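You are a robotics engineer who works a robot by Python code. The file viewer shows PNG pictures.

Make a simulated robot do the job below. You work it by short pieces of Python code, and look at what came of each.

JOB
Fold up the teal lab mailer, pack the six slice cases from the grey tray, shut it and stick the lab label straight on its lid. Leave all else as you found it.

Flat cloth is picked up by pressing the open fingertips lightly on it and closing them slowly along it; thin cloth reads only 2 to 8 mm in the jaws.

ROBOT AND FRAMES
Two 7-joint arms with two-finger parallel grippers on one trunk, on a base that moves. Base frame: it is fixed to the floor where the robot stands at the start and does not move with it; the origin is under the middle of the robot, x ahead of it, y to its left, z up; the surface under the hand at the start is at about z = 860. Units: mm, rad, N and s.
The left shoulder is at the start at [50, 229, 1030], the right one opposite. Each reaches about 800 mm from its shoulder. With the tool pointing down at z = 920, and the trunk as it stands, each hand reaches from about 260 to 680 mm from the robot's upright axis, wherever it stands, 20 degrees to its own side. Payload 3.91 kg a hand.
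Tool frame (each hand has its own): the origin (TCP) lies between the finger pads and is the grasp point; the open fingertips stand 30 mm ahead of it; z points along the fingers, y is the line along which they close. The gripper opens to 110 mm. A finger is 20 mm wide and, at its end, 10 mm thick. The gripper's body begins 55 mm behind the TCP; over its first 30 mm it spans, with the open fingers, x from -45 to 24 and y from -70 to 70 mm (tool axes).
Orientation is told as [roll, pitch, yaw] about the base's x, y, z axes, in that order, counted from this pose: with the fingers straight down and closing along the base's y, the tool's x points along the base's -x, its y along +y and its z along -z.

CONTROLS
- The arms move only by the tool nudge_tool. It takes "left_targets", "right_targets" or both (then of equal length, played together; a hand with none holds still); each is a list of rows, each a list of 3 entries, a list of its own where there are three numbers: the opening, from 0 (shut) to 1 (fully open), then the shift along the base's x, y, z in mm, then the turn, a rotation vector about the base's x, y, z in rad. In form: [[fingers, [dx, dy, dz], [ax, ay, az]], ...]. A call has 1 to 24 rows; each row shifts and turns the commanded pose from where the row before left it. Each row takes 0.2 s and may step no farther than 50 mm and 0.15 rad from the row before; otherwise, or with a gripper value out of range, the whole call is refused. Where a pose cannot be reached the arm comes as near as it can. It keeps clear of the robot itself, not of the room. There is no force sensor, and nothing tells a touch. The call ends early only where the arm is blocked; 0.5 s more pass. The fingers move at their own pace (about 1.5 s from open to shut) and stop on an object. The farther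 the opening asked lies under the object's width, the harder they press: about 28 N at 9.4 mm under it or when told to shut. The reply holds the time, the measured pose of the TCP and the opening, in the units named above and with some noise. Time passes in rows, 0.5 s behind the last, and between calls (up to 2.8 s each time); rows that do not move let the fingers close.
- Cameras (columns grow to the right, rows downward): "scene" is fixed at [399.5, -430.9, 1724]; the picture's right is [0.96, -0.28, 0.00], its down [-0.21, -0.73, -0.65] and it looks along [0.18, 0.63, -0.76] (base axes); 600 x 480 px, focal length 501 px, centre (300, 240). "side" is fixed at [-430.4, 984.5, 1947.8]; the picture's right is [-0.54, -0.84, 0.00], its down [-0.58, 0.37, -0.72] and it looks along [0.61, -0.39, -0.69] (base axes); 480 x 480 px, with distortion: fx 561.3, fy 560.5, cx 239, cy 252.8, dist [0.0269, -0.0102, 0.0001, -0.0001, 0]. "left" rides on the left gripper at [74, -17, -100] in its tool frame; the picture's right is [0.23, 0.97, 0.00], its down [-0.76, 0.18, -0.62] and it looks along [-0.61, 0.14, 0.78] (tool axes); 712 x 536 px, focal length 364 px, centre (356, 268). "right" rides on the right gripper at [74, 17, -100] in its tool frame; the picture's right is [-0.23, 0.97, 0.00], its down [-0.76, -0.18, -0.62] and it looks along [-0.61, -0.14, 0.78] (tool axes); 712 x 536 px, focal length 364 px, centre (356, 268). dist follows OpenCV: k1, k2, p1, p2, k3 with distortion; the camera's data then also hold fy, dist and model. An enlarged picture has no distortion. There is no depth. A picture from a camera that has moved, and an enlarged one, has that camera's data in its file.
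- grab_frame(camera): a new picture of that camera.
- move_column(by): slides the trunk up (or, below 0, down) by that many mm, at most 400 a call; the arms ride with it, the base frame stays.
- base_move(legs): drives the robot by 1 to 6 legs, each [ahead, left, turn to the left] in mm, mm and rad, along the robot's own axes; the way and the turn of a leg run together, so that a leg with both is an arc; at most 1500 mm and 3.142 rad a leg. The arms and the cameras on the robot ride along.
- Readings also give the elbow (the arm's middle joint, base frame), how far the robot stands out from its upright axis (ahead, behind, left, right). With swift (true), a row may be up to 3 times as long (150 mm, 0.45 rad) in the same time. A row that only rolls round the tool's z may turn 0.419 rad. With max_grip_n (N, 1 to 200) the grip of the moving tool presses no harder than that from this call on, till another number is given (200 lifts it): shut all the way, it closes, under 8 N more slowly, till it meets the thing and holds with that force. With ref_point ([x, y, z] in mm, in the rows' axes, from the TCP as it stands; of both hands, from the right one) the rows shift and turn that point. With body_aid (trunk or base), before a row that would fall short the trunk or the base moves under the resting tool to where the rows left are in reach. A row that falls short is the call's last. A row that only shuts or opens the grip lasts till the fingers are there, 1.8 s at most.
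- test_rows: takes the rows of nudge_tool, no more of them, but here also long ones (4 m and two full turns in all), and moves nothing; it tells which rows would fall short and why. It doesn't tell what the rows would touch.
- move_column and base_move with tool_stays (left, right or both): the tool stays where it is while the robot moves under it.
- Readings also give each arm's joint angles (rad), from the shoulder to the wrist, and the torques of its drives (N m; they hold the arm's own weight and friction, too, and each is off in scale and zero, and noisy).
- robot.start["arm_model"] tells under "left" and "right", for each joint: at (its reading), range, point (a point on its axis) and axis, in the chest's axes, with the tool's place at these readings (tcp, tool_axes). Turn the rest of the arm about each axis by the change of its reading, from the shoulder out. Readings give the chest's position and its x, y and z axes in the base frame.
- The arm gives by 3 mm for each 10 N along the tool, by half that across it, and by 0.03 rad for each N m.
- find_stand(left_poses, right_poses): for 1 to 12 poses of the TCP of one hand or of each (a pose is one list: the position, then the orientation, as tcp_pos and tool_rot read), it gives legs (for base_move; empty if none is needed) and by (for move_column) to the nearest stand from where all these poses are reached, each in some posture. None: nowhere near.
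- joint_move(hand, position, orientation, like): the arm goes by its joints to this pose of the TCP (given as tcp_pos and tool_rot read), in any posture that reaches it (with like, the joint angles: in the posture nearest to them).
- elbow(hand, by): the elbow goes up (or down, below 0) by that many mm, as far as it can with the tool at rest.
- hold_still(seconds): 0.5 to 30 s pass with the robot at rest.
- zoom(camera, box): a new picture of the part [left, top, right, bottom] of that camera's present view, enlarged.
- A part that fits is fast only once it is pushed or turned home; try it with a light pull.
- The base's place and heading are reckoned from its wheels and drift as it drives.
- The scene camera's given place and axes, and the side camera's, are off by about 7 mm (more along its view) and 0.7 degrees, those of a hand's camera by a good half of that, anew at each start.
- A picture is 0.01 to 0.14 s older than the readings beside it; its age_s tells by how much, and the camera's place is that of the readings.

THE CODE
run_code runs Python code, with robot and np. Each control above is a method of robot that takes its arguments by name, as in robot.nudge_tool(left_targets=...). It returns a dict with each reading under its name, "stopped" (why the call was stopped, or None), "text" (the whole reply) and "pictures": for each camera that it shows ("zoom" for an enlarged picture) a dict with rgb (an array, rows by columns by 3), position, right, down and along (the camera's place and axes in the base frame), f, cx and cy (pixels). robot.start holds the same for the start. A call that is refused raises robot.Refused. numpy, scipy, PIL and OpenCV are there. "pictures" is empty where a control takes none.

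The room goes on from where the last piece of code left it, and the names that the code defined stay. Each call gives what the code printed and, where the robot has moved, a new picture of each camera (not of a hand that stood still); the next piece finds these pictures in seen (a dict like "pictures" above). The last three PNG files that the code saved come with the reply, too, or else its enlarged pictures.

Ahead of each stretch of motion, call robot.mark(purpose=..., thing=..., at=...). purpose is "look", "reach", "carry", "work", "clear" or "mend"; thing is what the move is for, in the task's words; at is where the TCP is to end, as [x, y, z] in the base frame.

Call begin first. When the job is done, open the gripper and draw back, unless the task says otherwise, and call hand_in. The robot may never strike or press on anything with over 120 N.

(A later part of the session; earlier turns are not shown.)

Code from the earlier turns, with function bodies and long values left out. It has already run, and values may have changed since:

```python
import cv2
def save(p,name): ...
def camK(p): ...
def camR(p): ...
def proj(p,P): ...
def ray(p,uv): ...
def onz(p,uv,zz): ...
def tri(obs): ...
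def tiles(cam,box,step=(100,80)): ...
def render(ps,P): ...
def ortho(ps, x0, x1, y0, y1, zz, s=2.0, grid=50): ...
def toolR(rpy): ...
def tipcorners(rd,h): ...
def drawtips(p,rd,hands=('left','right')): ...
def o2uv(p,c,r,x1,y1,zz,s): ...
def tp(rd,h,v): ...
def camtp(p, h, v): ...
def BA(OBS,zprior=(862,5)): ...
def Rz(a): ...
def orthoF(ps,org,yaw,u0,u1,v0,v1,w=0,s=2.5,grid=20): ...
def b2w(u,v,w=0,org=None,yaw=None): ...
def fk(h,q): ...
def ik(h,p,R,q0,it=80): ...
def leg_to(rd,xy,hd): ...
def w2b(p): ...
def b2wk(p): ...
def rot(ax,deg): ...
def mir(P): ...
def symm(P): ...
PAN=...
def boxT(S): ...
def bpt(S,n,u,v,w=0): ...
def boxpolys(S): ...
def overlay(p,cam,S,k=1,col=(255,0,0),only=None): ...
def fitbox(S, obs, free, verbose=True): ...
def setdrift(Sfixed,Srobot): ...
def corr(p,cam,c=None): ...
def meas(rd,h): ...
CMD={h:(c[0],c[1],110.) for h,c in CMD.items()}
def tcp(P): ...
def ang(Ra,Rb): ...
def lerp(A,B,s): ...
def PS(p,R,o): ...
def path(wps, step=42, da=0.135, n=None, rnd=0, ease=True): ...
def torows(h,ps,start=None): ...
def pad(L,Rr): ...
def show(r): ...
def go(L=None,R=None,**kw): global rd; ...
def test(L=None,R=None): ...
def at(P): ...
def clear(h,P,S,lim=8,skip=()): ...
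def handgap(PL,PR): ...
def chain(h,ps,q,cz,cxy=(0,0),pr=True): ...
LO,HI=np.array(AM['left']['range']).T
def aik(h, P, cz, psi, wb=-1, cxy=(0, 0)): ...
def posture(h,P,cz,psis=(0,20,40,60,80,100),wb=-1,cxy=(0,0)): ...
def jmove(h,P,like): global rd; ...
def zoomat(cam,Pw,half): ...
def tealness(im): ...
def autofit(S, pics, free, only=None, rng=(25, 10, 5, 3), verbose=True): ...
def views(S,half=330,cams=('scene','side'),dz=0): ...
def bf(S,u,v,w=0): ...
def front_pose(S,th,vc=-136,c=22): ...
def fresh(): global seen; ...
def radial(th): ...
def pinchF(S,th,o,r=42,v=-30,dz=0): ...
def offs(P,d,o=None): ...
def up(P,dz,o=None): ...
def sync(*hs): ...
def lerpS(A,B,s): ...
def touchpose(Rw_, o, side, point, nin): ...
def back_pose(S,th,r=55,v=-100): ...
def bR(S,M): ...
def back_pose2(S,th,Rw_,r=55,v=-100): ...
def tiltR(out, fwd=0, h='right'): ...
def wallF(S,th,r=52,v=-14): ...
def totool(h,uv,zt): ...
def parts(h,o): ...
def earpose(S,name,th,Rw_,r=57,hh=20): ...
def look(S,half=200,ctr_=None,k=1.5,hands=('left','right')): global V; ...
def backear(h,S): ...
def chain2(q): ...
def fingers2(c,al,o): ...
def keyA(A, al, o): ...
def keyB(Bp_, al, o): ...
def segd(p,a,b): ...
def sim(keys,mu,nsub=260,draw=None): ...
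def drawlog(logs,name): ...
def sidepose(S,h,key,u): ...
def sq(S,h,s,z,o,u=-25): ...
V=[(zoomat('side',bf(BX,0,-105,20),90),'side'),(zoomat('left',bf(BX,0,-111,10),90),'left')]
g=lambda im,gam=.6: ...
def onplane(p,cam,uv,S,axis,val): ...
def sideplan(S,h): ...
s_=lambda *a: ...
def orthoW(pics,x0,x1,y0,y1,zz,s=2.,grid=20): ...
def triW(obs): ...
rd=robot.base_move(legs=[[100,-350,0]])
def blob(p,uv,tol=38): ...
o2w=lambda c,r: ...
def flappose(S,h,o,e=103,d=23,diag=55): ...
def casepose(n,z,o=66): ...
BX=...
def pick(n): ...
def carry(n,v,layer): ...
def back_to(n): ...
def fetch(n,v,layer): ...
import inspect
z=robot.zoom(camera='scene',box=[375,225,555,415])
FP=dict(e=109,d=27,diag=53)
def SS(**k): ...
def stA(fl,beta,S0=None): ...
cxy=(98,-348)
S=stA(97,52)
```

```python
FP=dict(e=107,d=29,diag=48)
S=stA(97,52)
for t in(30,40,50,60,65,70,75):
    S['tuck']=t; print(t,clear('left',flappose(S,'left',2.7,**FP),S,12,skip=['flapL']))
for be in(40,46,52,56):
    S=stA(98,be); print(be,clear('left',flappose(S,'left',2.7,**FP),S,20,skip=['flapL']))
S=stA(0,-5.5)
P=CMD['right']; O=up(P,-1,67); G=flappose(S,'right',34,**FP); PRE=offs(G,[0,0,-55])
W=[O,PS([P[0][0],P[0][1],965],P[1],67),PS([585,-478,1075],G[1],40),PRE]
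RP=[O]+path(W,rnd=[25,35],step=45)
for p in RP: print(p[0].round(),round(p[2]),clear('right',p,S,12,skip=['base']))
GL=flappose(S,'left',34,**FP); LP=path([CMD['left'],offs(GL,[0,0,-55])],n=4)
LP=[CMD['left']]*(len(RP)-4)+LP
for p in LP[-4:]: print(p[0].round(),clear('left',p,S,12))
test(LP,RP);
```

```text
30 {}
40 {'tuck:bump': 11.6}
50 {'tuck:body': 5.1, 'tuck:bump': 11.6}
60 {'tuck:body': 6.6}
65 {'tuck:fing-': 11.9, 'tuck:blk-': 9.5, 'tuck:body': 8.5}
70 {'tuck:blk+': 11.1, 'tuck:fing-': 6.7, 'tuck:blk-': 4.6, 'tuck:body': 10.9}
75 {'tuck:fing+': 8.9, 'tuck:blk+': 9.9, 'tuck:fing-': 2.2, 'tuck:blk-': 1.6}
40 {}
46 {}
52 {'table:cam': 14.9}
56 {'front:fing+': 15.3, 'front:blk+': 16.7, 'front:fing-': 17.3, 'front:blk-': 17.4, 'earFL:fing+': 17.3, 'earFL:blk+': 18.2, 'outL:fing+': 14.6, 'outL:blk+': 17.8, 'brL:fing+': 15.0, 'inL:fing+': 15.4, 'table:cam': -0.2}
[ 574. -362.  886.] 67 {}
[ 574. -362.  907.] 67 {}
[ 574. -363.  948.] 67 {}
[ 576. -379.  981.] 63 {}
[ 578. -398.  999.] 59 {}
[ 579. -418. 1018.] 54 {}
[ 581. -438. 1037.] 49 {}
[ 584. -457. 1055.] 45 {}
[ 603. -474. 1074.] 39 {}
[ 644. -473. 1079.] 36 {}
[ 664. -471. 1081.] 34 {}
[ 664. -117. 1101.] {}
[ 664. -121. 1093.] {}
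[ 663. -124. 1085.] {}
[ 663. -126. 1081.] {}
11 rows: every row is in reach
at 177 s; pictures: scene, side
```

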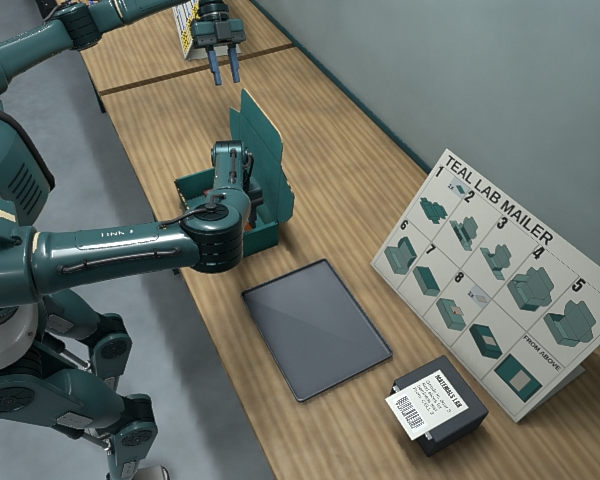

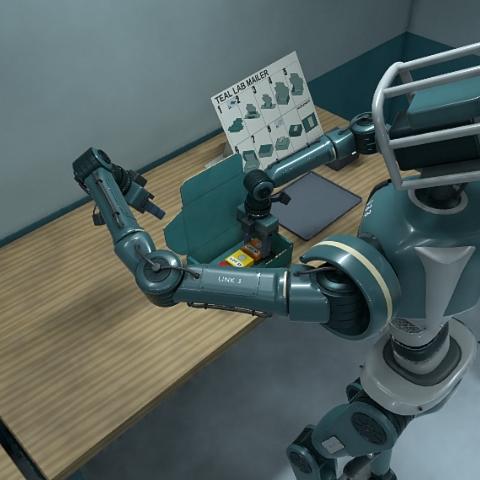

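```python
FP=dict(e=107,d=29,diag=49)
S=stA(0,-5.5)
G=flappose(S,'right',34,**FP); PRE=offs(G,[0,0,-55])
W=[O,PS([P[0][0],P[0][1],965],P[1],67),PS([585,-478,1075],G[1],40),PRE]
RP=[O]+path(W,rnd=[25,35],step=45)
GL=flappose(S,'left',34,**FP); LP=path([CMD['left'],offs(GL,[0,0,-55])],n=4)
LP=[CMD['left']]*(len(RP)-4)+LP
robot.mark(purpose='reach',thing='side flaps of the mailer lid',at=at(RP[-1]))
go(LP,RP,max_grip_n=200)
fresh(); look(BX,200,(30,0,130))
```

```text
left tip [ 663.1 -126.8 1082.5] err [-0.2 -0.2  0.9] rot err [ 0.2 -0.2  0.3] open 32.9 elbow [ 388.   75. 1197.] q [1.39, 0.73, -1.14, 1.05, 2.0, -1.61, -1.18]
right tip [ 663.7 -471.1 1084. ] err [-0.8 -0.3  2.4] rot err [0.3 0.1 0.4] open 34.0 elbow [ 409. -745. 1219.] q [1.51, 0.64, -1.4, 1.14, 2.14, -1.4, -1.06]
t 180.3 chest [  97.6 -347.4 1233.1] stopped None
at 180 s; pictures: scene, right, left, side, a1.png, a2.png
```

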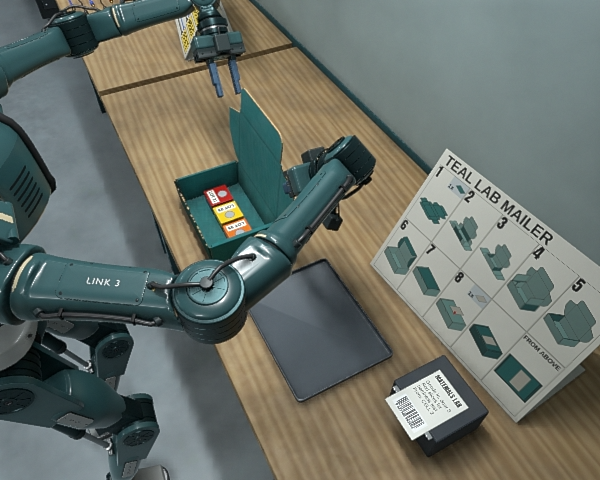

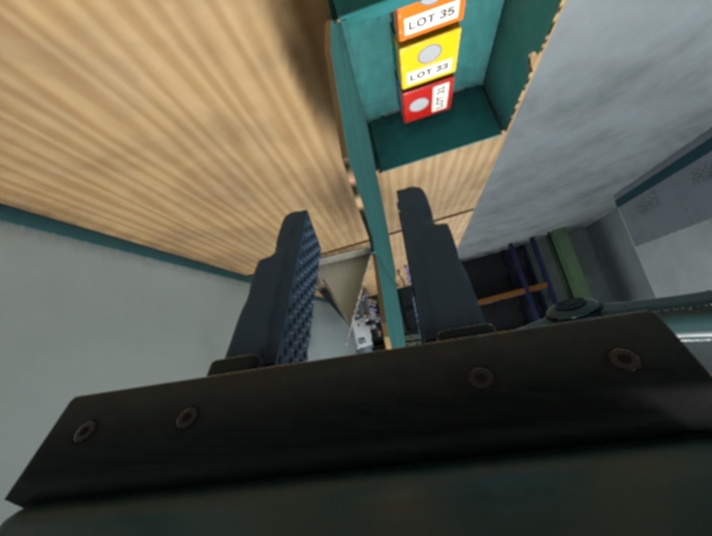

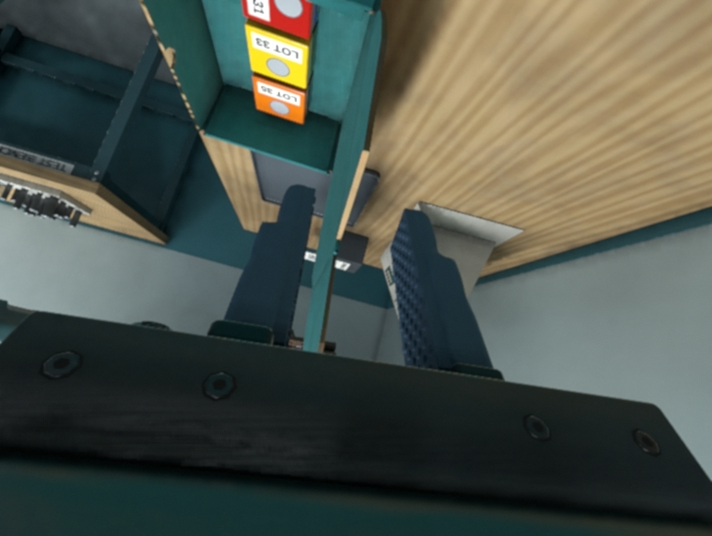

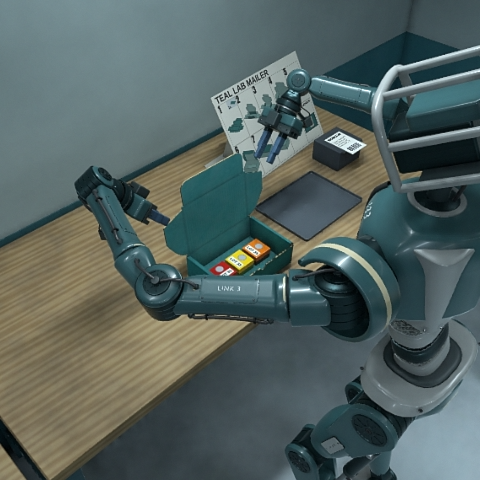

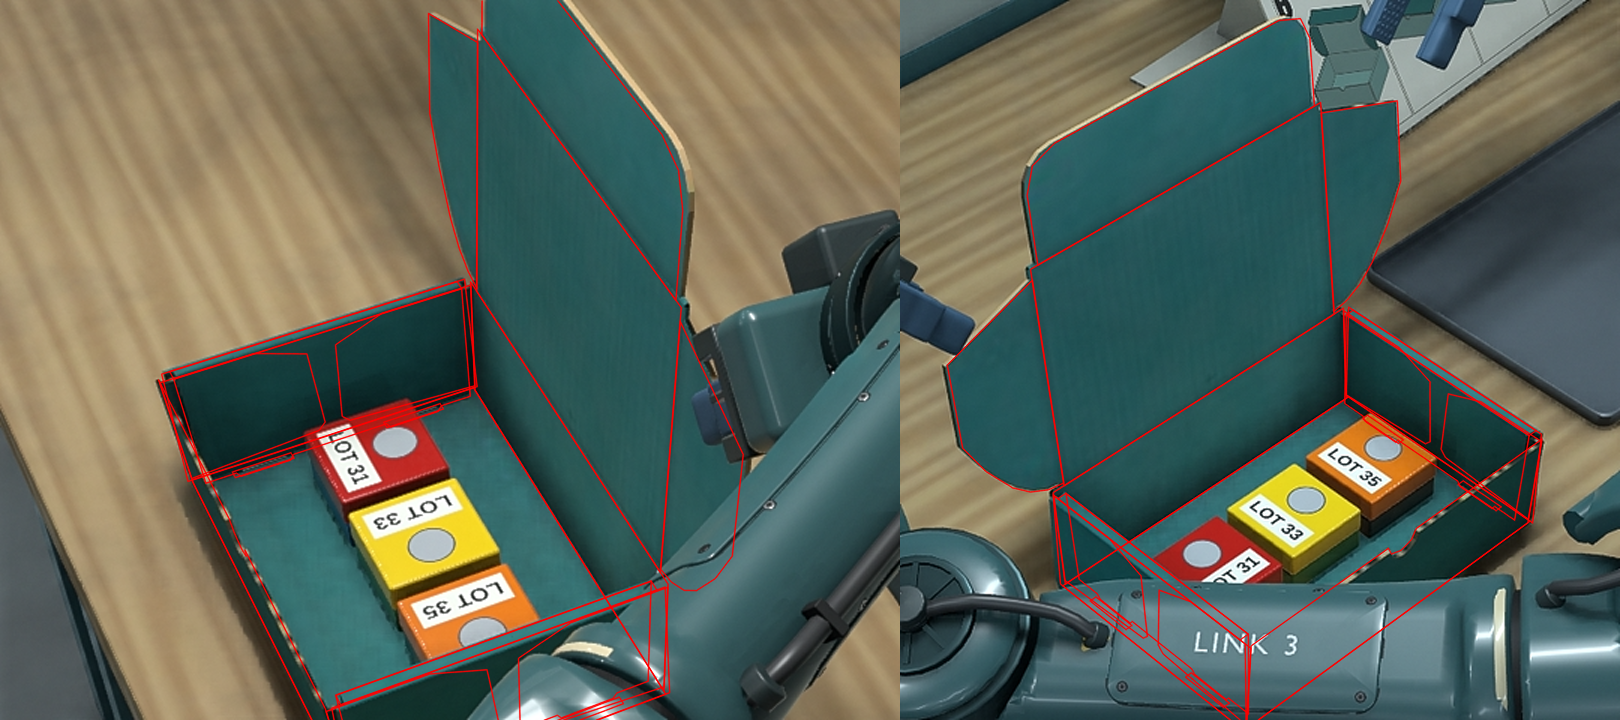

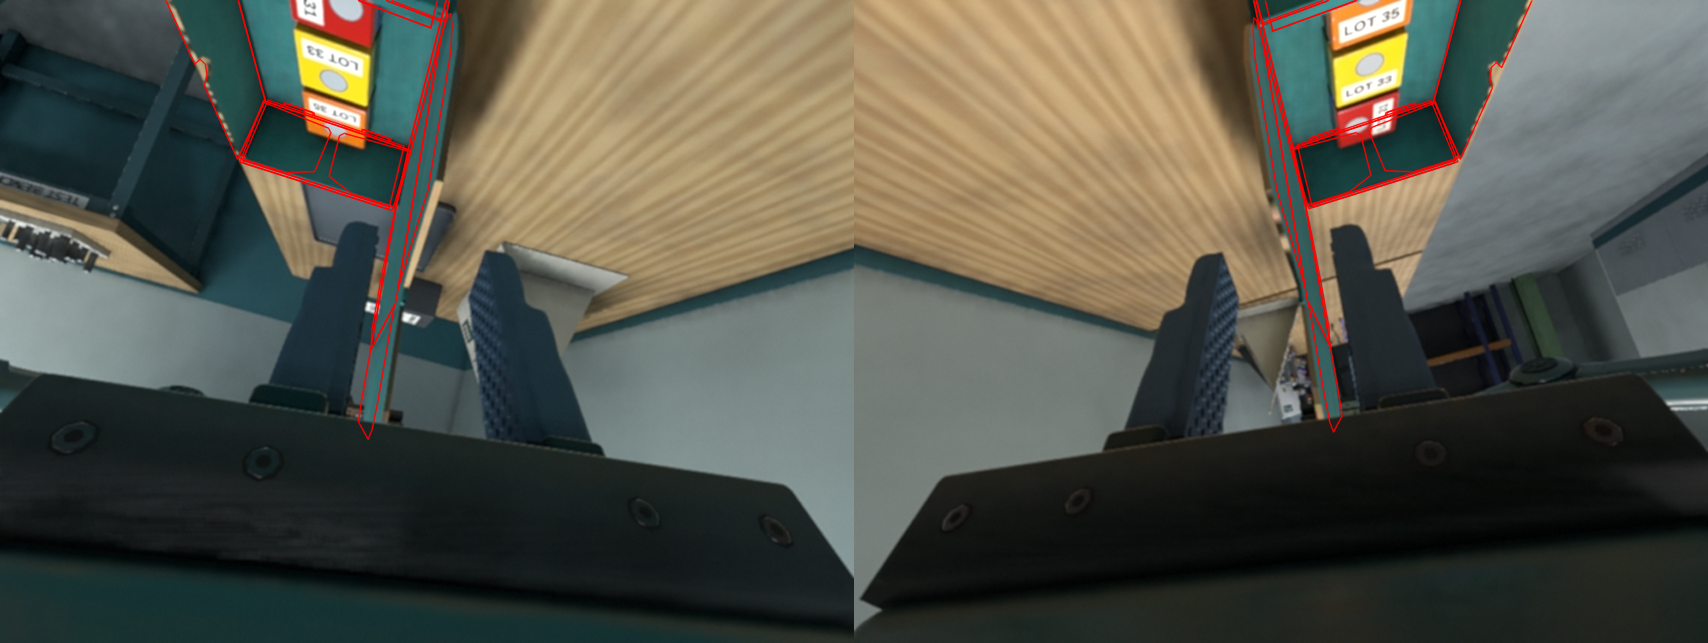

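```python
HP=[(seen[h],h) for h in('left','right')]
only=['lid','tuck','flapL','flapR','front','back','outL','outR','brL','brR']
S1=autofit(BX,V,['x','y','yaw','lid','back','front'],only=only,rng=(5,3))
S2=autofit(BX,HP,['x','y','yaw','lid'],only=only,rng=(5,3))
ims=[]
for h in('left','right'):
    p=robot.zoom(camera=h,box=[250,0,460,260] if h=='left' else [250,0,460,260])['pictures']['zoom']
    ims.append(overlay(p,h,BX,1.4))
save(np.hstack(ims),'a1.png')
```

```text
{'x': 566.52, 'y': -299.29, 'yaw': 0.3, 'lid': 0.06, 'back': 84.34, 'front': 84.98} n 177 med 0.6
{'x': 570.06, 'y': -294.53, 'yaw': 0.3, 'lid': -1.97} n 148 med 0.87
at 180 s; pictures: a1.png
```

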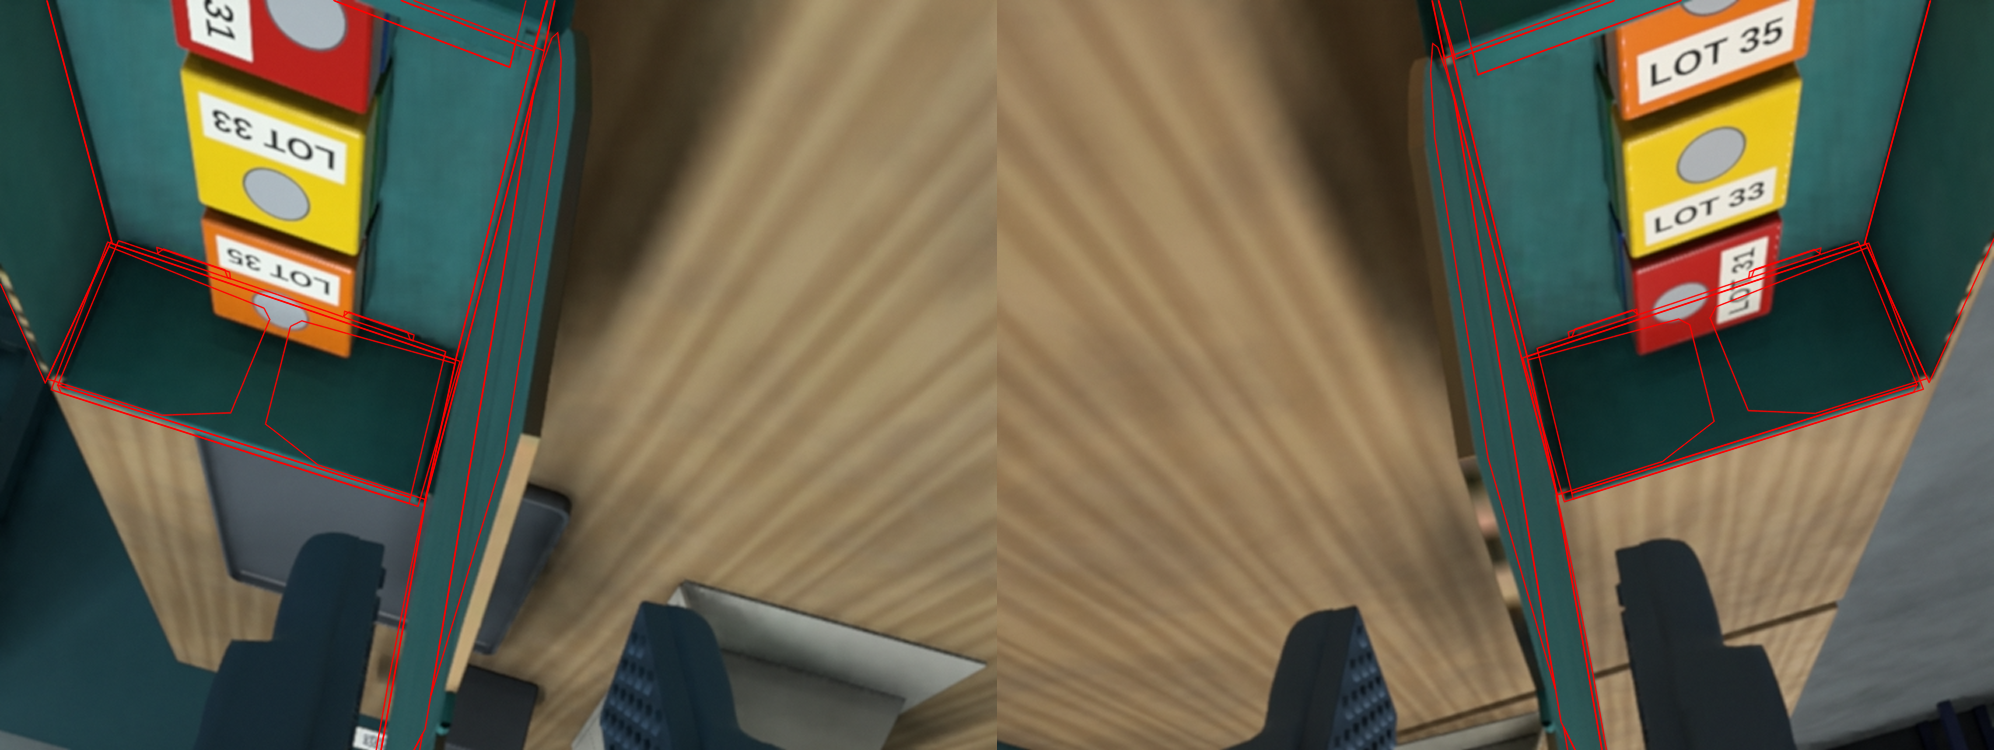

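```python
BX.update(x=567.5,y=-299,yaw=.25,back=85.5,front=86)
S=stA(0,-6.2)
sync('left','right')
GL=flappose(S,'left',22,**FP); GR=flappose(S,'right',22,**FP)
LP=path([CMD['left'],GL],n=3)+[offs(GL,[0,0,0],0)]; RP=path([CMD['right'],GR],n=3)+[offs(GR,[0,0,0],0)]
robot.mark(purpose='reach',thing='side flaps of the mailer lid',at=at(GR))
go(LP,RP)
look(S,200,(30,0,130))
```

```text
left tip [ 661.8 -164.6 1039.6] err [ 0.4 -2.  -0.4] rot err [ 0.2  0.2 -0.6] open 2.2 elbow [ 391.   61. 1181.] q [1.3, 0.67, -1.15, 1.08, 1.97, -1.52, -1.17]
right tip [ 663.  -434.1 1041.4] err [0.5 0.5 1.4] rot err [-0.1 -0.2 -0.2] open 2.3 elbow [ 420. -729. 1205.] q [1.43, 0.57, -1.42, 1.16, 2.09, -1.28, -1.04]
t 182.0 chest [  97.1 -347.9 1241.3] stopped None
at 182 s; pictures: scene, right, left, side, a1.png, a2.png
```

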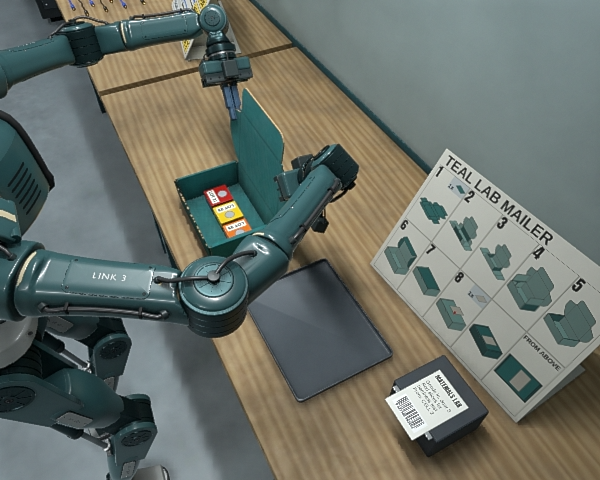

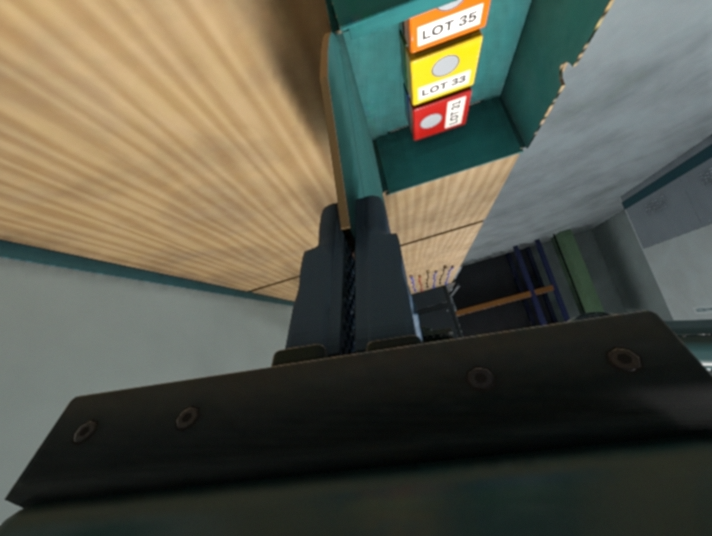

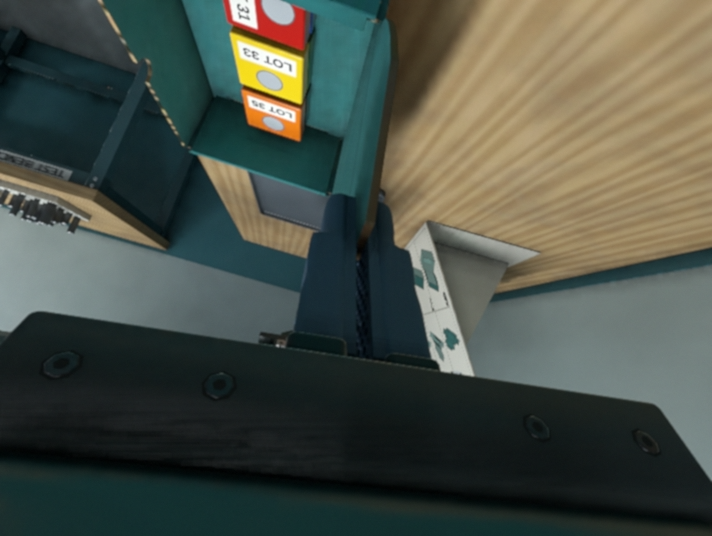

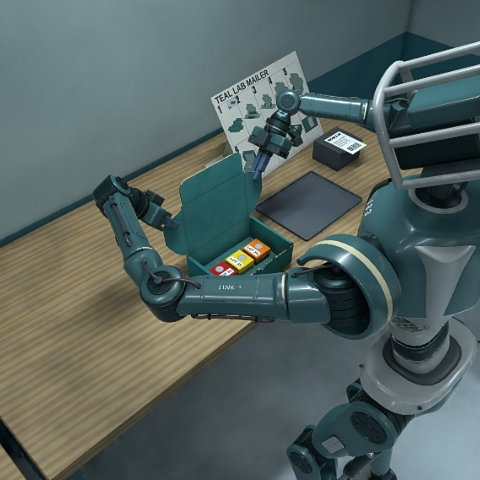

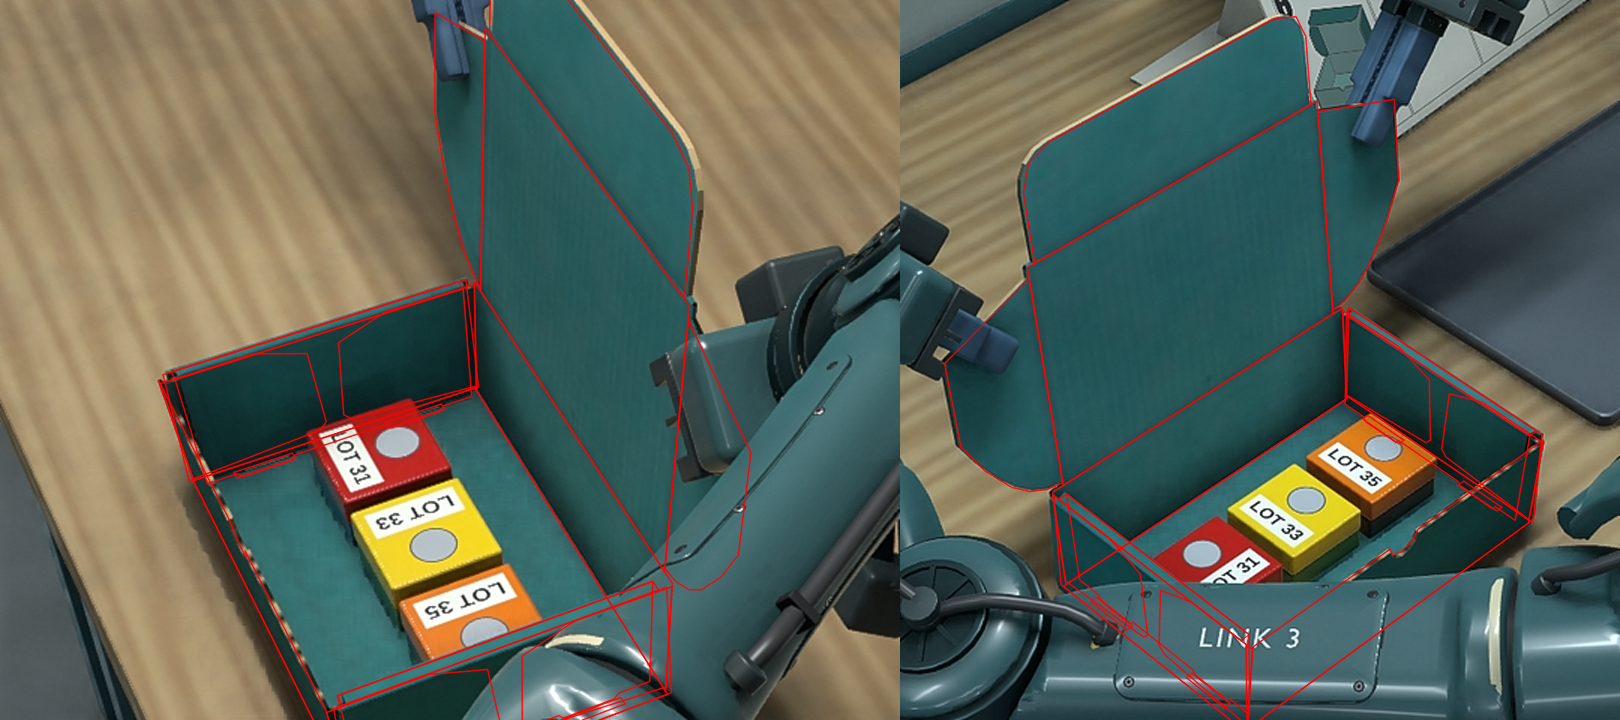

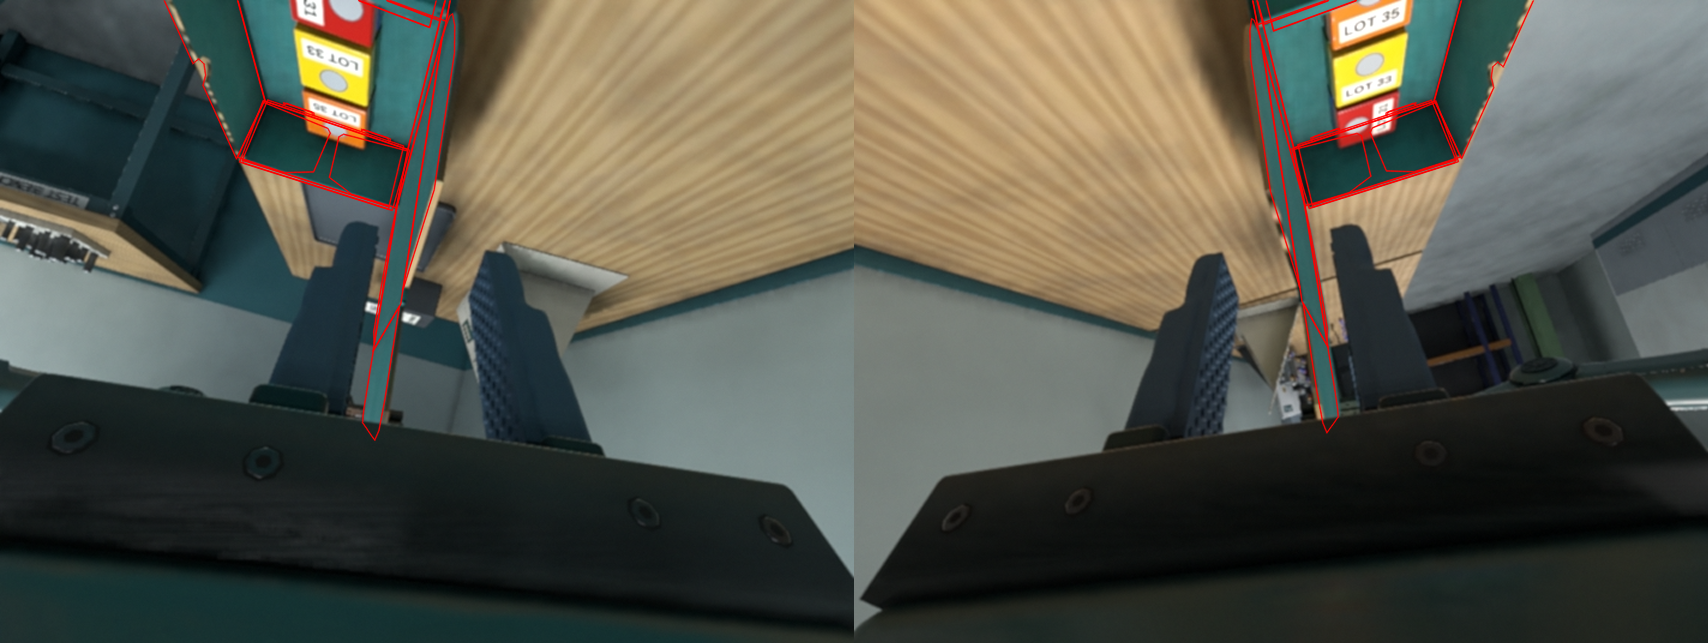

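```python
def relpose(P,S,n):
    R,t=boxT(S)[n]; return (R.T@(P[0]-t),R.T@P[1],P[2])
def abspose(Q,S,n,o=None):
    R,t=boxT(S)[n]; return PS(R@Q[0]+t,R@Q[1],Q[2] if o is None else o)
sync('left','right')
S=stA(0,-6.2)
QL=relpose(CMD['left'],S,'flapL'); QR=relpose(CMD['right'],S,'flapR'); print(QL[0],QR[0])
seq=[(f,-6.2) for f in(3,9,16,23.5,31,38.5,46,53.5,61,68.5,76,83.5,90)]+[(95,-4),(98,1),(99,7),(99,12)]
LP=[abspose(QL,stA(*s),'flapL') for s in seq]; RP=[abspose(QR,stA(*s),'flapR') for s in seq]
print(handgap(LP[-1],RP[-1]))
r=test(LP,RP)
if 'every row' in r['text']:
    robot.mark(purpose='work',thing='side flaps of the mailer lid',at=at(RP[-1])); go(LP,RP)
    S=stA(99,12); fresh(); look(S,200,(10,0,110))
```

```text
[253.67694003 133.963086    -1.79796633] [ 255.48074971 -135.53970617   -1.64957469]
(45.8, 'wrist', 'wrist')
17 rows: every row is in reach
left tip [ 597.8 -194.  1033.5] err [-2.3  0.3  1. ] rot err [ 0.1 -0.3  0.2] open 2.2 elbow [ 375.   80. 1168.] q [1.25, 0.76, -1.51, 2.23, 0.36, -1.59, 1.61]
right tip [ 598.3 -401.2 1033.7] err [-0.8  1.8 -0.3] rot err [ 0.4 -0.3  0.4] open 2.3 elbow [ 445. -669. 1253.] q [1.63, 0.36, -1.89, 2.07, 0.59, -1.6, 2.0]
t 186.1 chest [  97.6 -347.9 1242. ] stopped None
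at 186 s; pictures: scene, right, left, side, a1.png, a2.png
```

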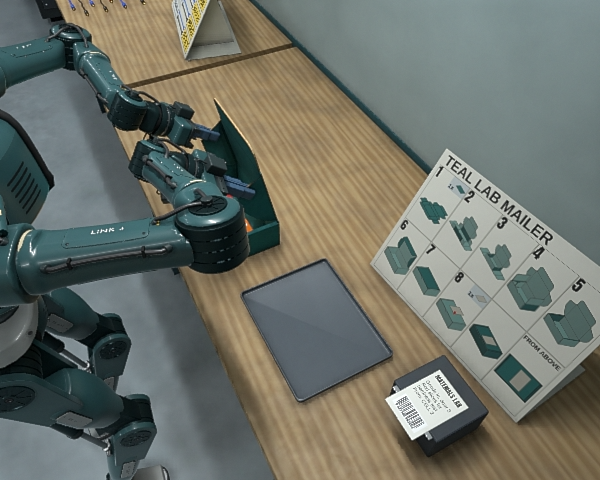

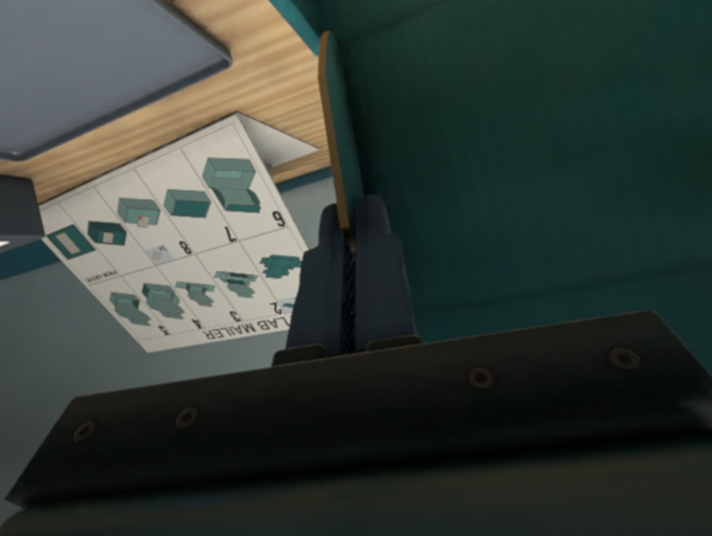

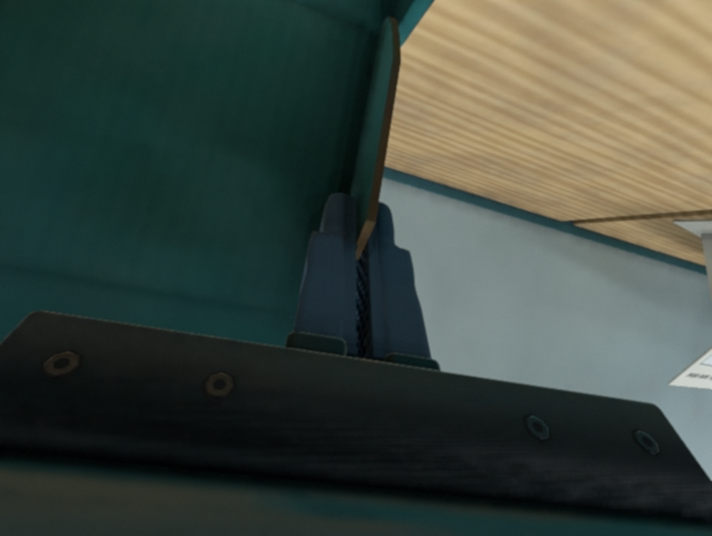

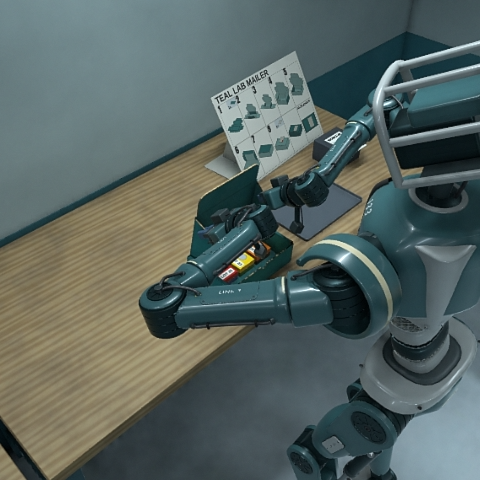

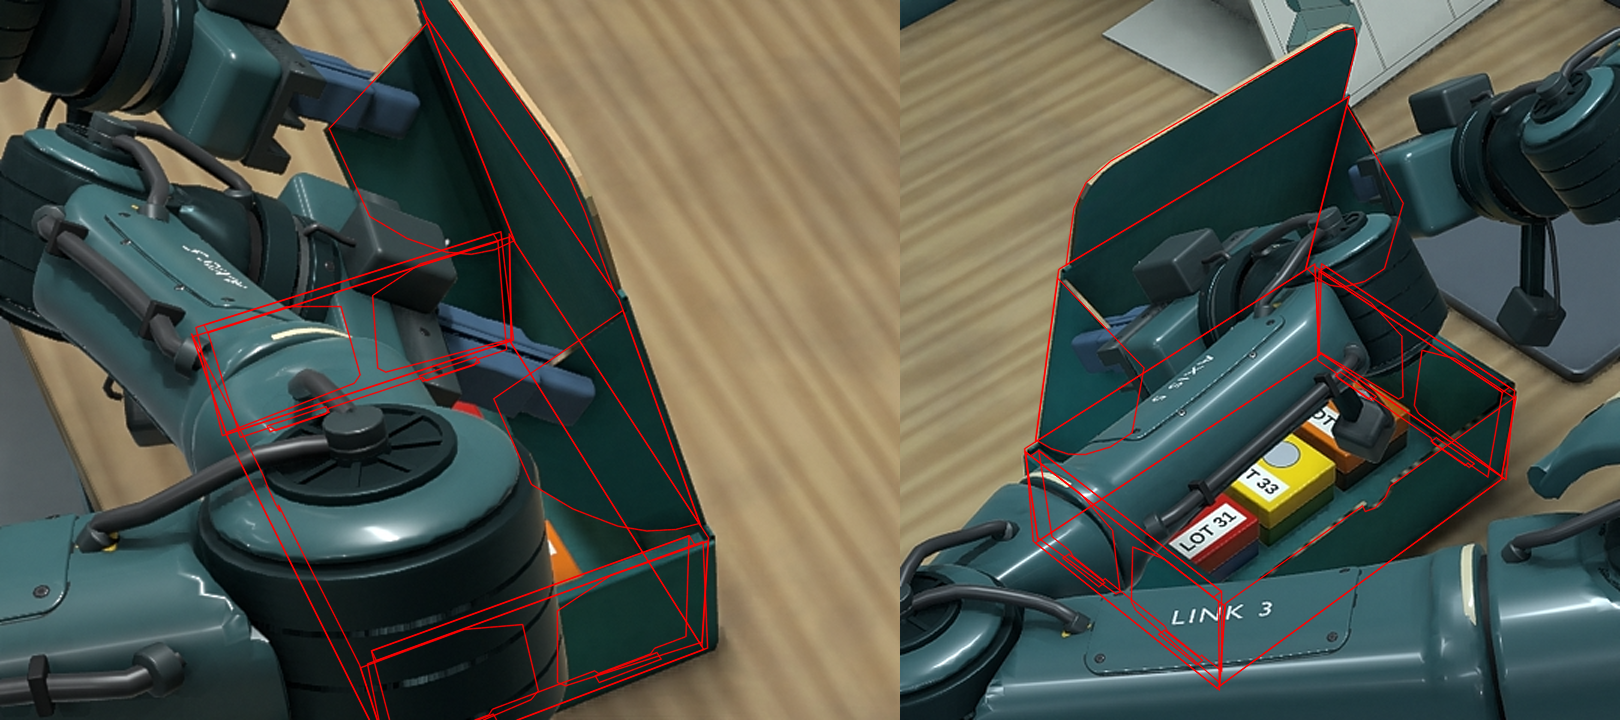

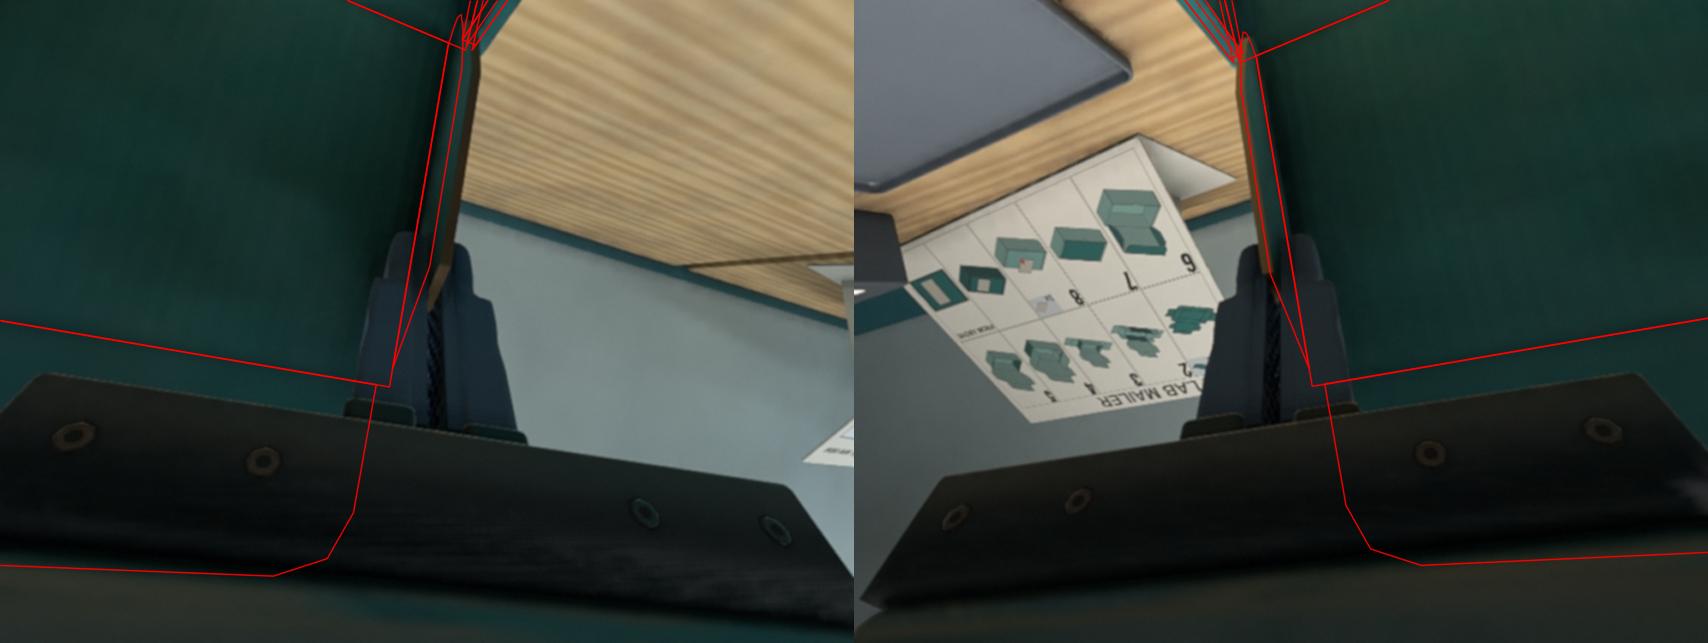

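```python
seq=[(99,16),(99,22),(99,28),(98.5,34),(98,40),(97,45),(96,49),(95,52)]
LP=[abspose(QL,stA(*s),'flapL') for s in seq]; RP=[abspose(QR,stA(*s),'flapR') for s in seq]
print(clear('left',LP[-1],stA(95,52),20,skip=['flapL']),clear('right',RP[-1],stA(95,52),20,skip=['flapR']))
r=test(LP,RP)
if 'every row' in r['text']:
    robot.mark(purpose='work',thing='mailer lid',at=at(RP[-1])); go(LP,RP)
    S=stA(95,52); fresh(); look(S,190,(-10,0,80))
```

```text
{'lid:tip+': 19.5, 'lid:tip-': 18.8, 'table:cam': 18.2} {'table:cam': 17.8}
8 rows: every row is in reach
left tip [ 547.3 -193.7  979.6] err [-0.6 -1.   1.5] rot err [-0.5 -0.7  0.2] open 2.2 elbow [ 341.   69. 1087.] q [0.94, 0.71, -1.97, 2.1, -0.89, -1.73, 2.0]
right tip [ 544.3 -403.2  977.3] err [-2.2  2.  -0.7] rot err [-0.2  0.1  0.6] open 2.3 elbow [ 419. -650. 1101.] q [1.13, 0.28, -2.17, 1.96, -0.58, -2.0, 2.08]
t 188.1 chest [  98.1 -348.3 1240.3] stopped None
at 188 s; pictures: scene, right, left, side, a1.png, a2.png
```

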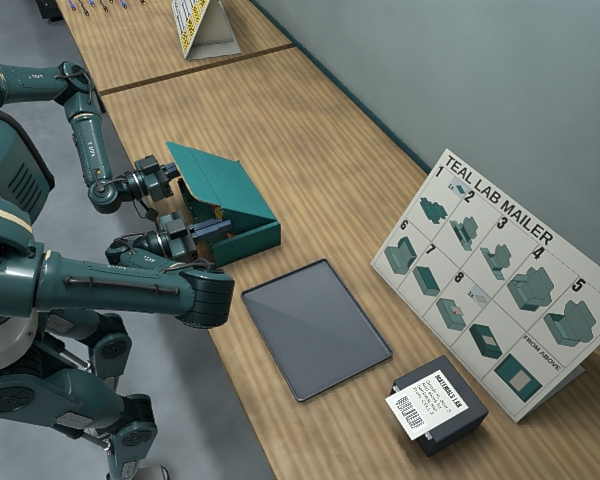

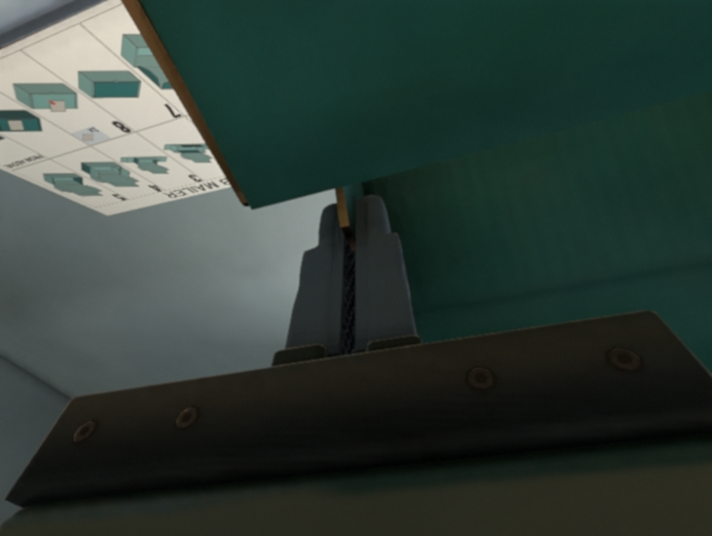

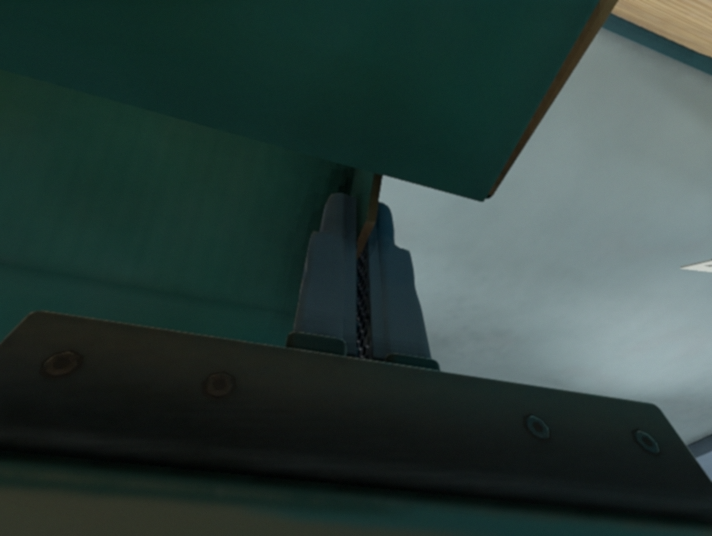

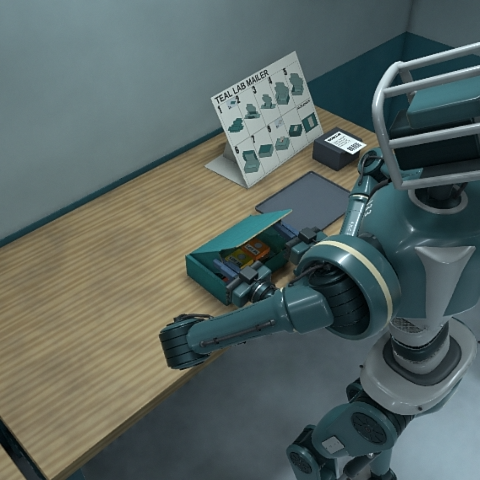

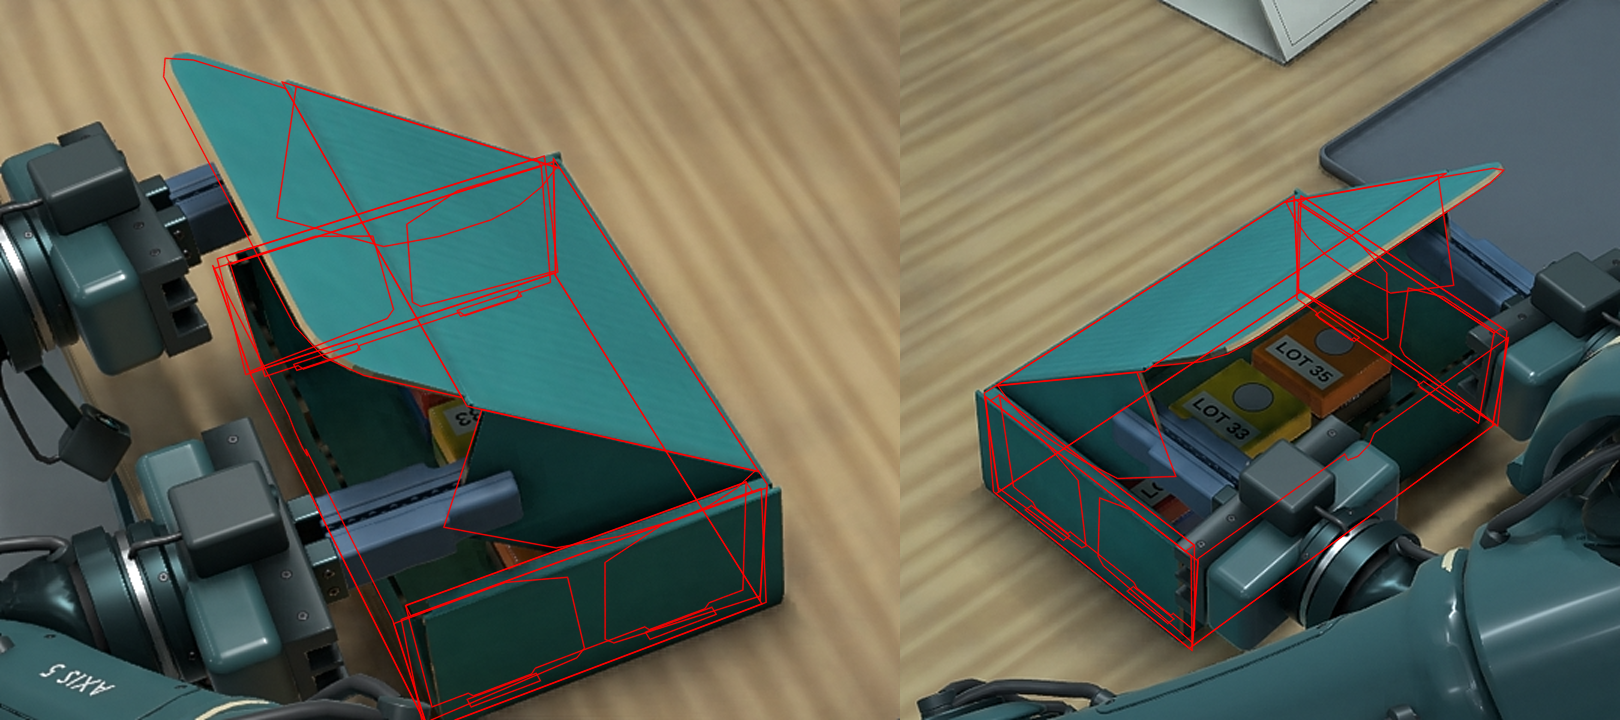

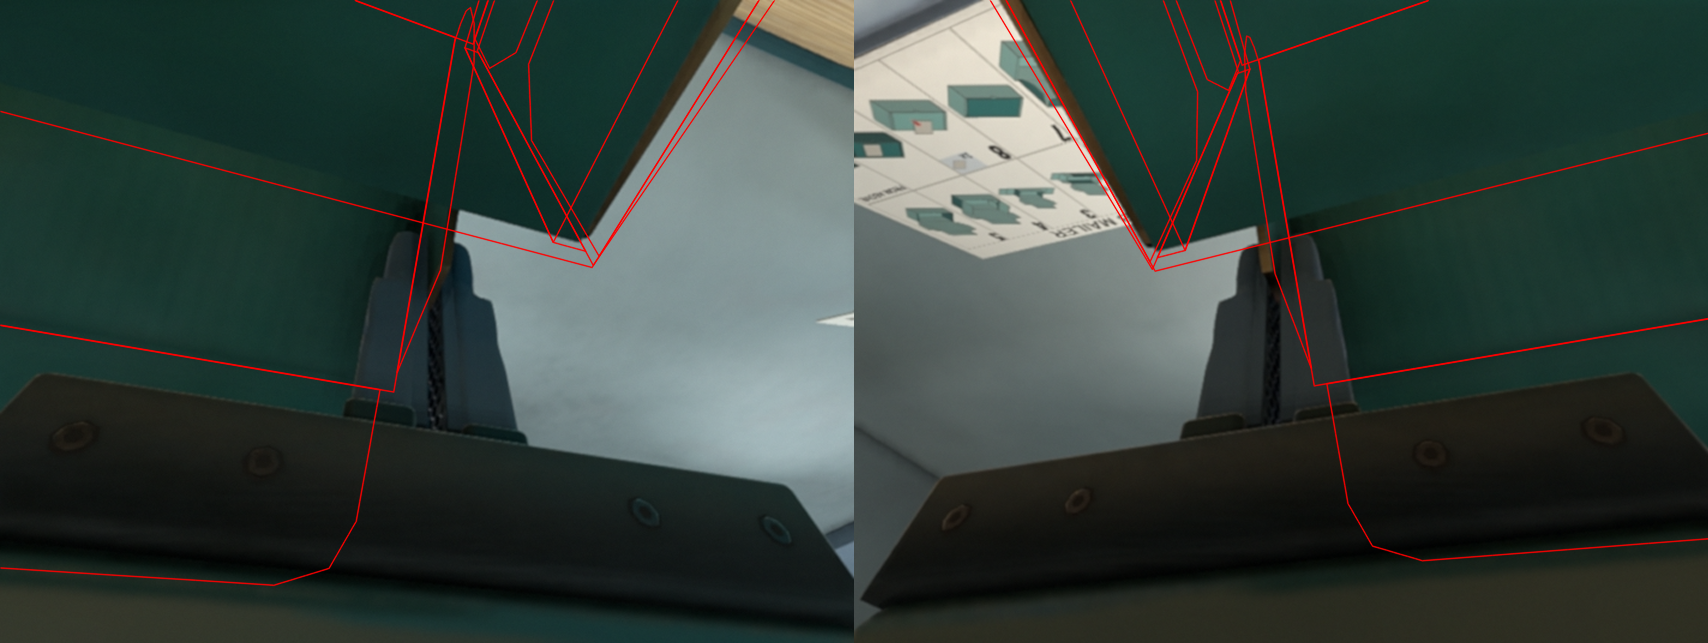

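```python
S0=dict(S); S0.update(x=573.5,back=90,lid=52,front=87.5)
only=['lid','tuck','back','outL','outR','brL','brR','front']
S1=autofit(S0,V,['x','y','yaw','lid','back','tuck'],only=only,rng=(6,4,3))
HP=[(seen[h],h) for h in('left','right')]
S2=autofit(S1,V+HP,['x','y','yaw','lid','back','tuck','front'],only=only,rng=(4,3))
save(np.hstack([overlay(p,c,S2,1.6) for p,c in V]),'a1.png'); save(np.hstack([overlay(seen[h],h,S2,1.2) for h in('left','right')]),'a2.png')
save(np.hstack([cv2.resize(g(p['rgb']),None,fx=1.6,fy=1.6,interpolation=cv2.INTER_CUBIC) for p,c in V]),'a3.png')
```

```text
{'x': 577.33, 'y': -300.09, 'yaw': 0.17, 'lid': 49.8, 'back': 92.0, 'tuck': -1.22} n 184 med 0.14
{'x': 577.43, 'y': -300.18, 'yaw': 0.16, 'lid': 49.7, 'back': 92.07, 'tuck': -1.15, 'front': 87.5} n 185 med 0.14
at 188 s; pictures: a1.png, a2.png, a3.png
```

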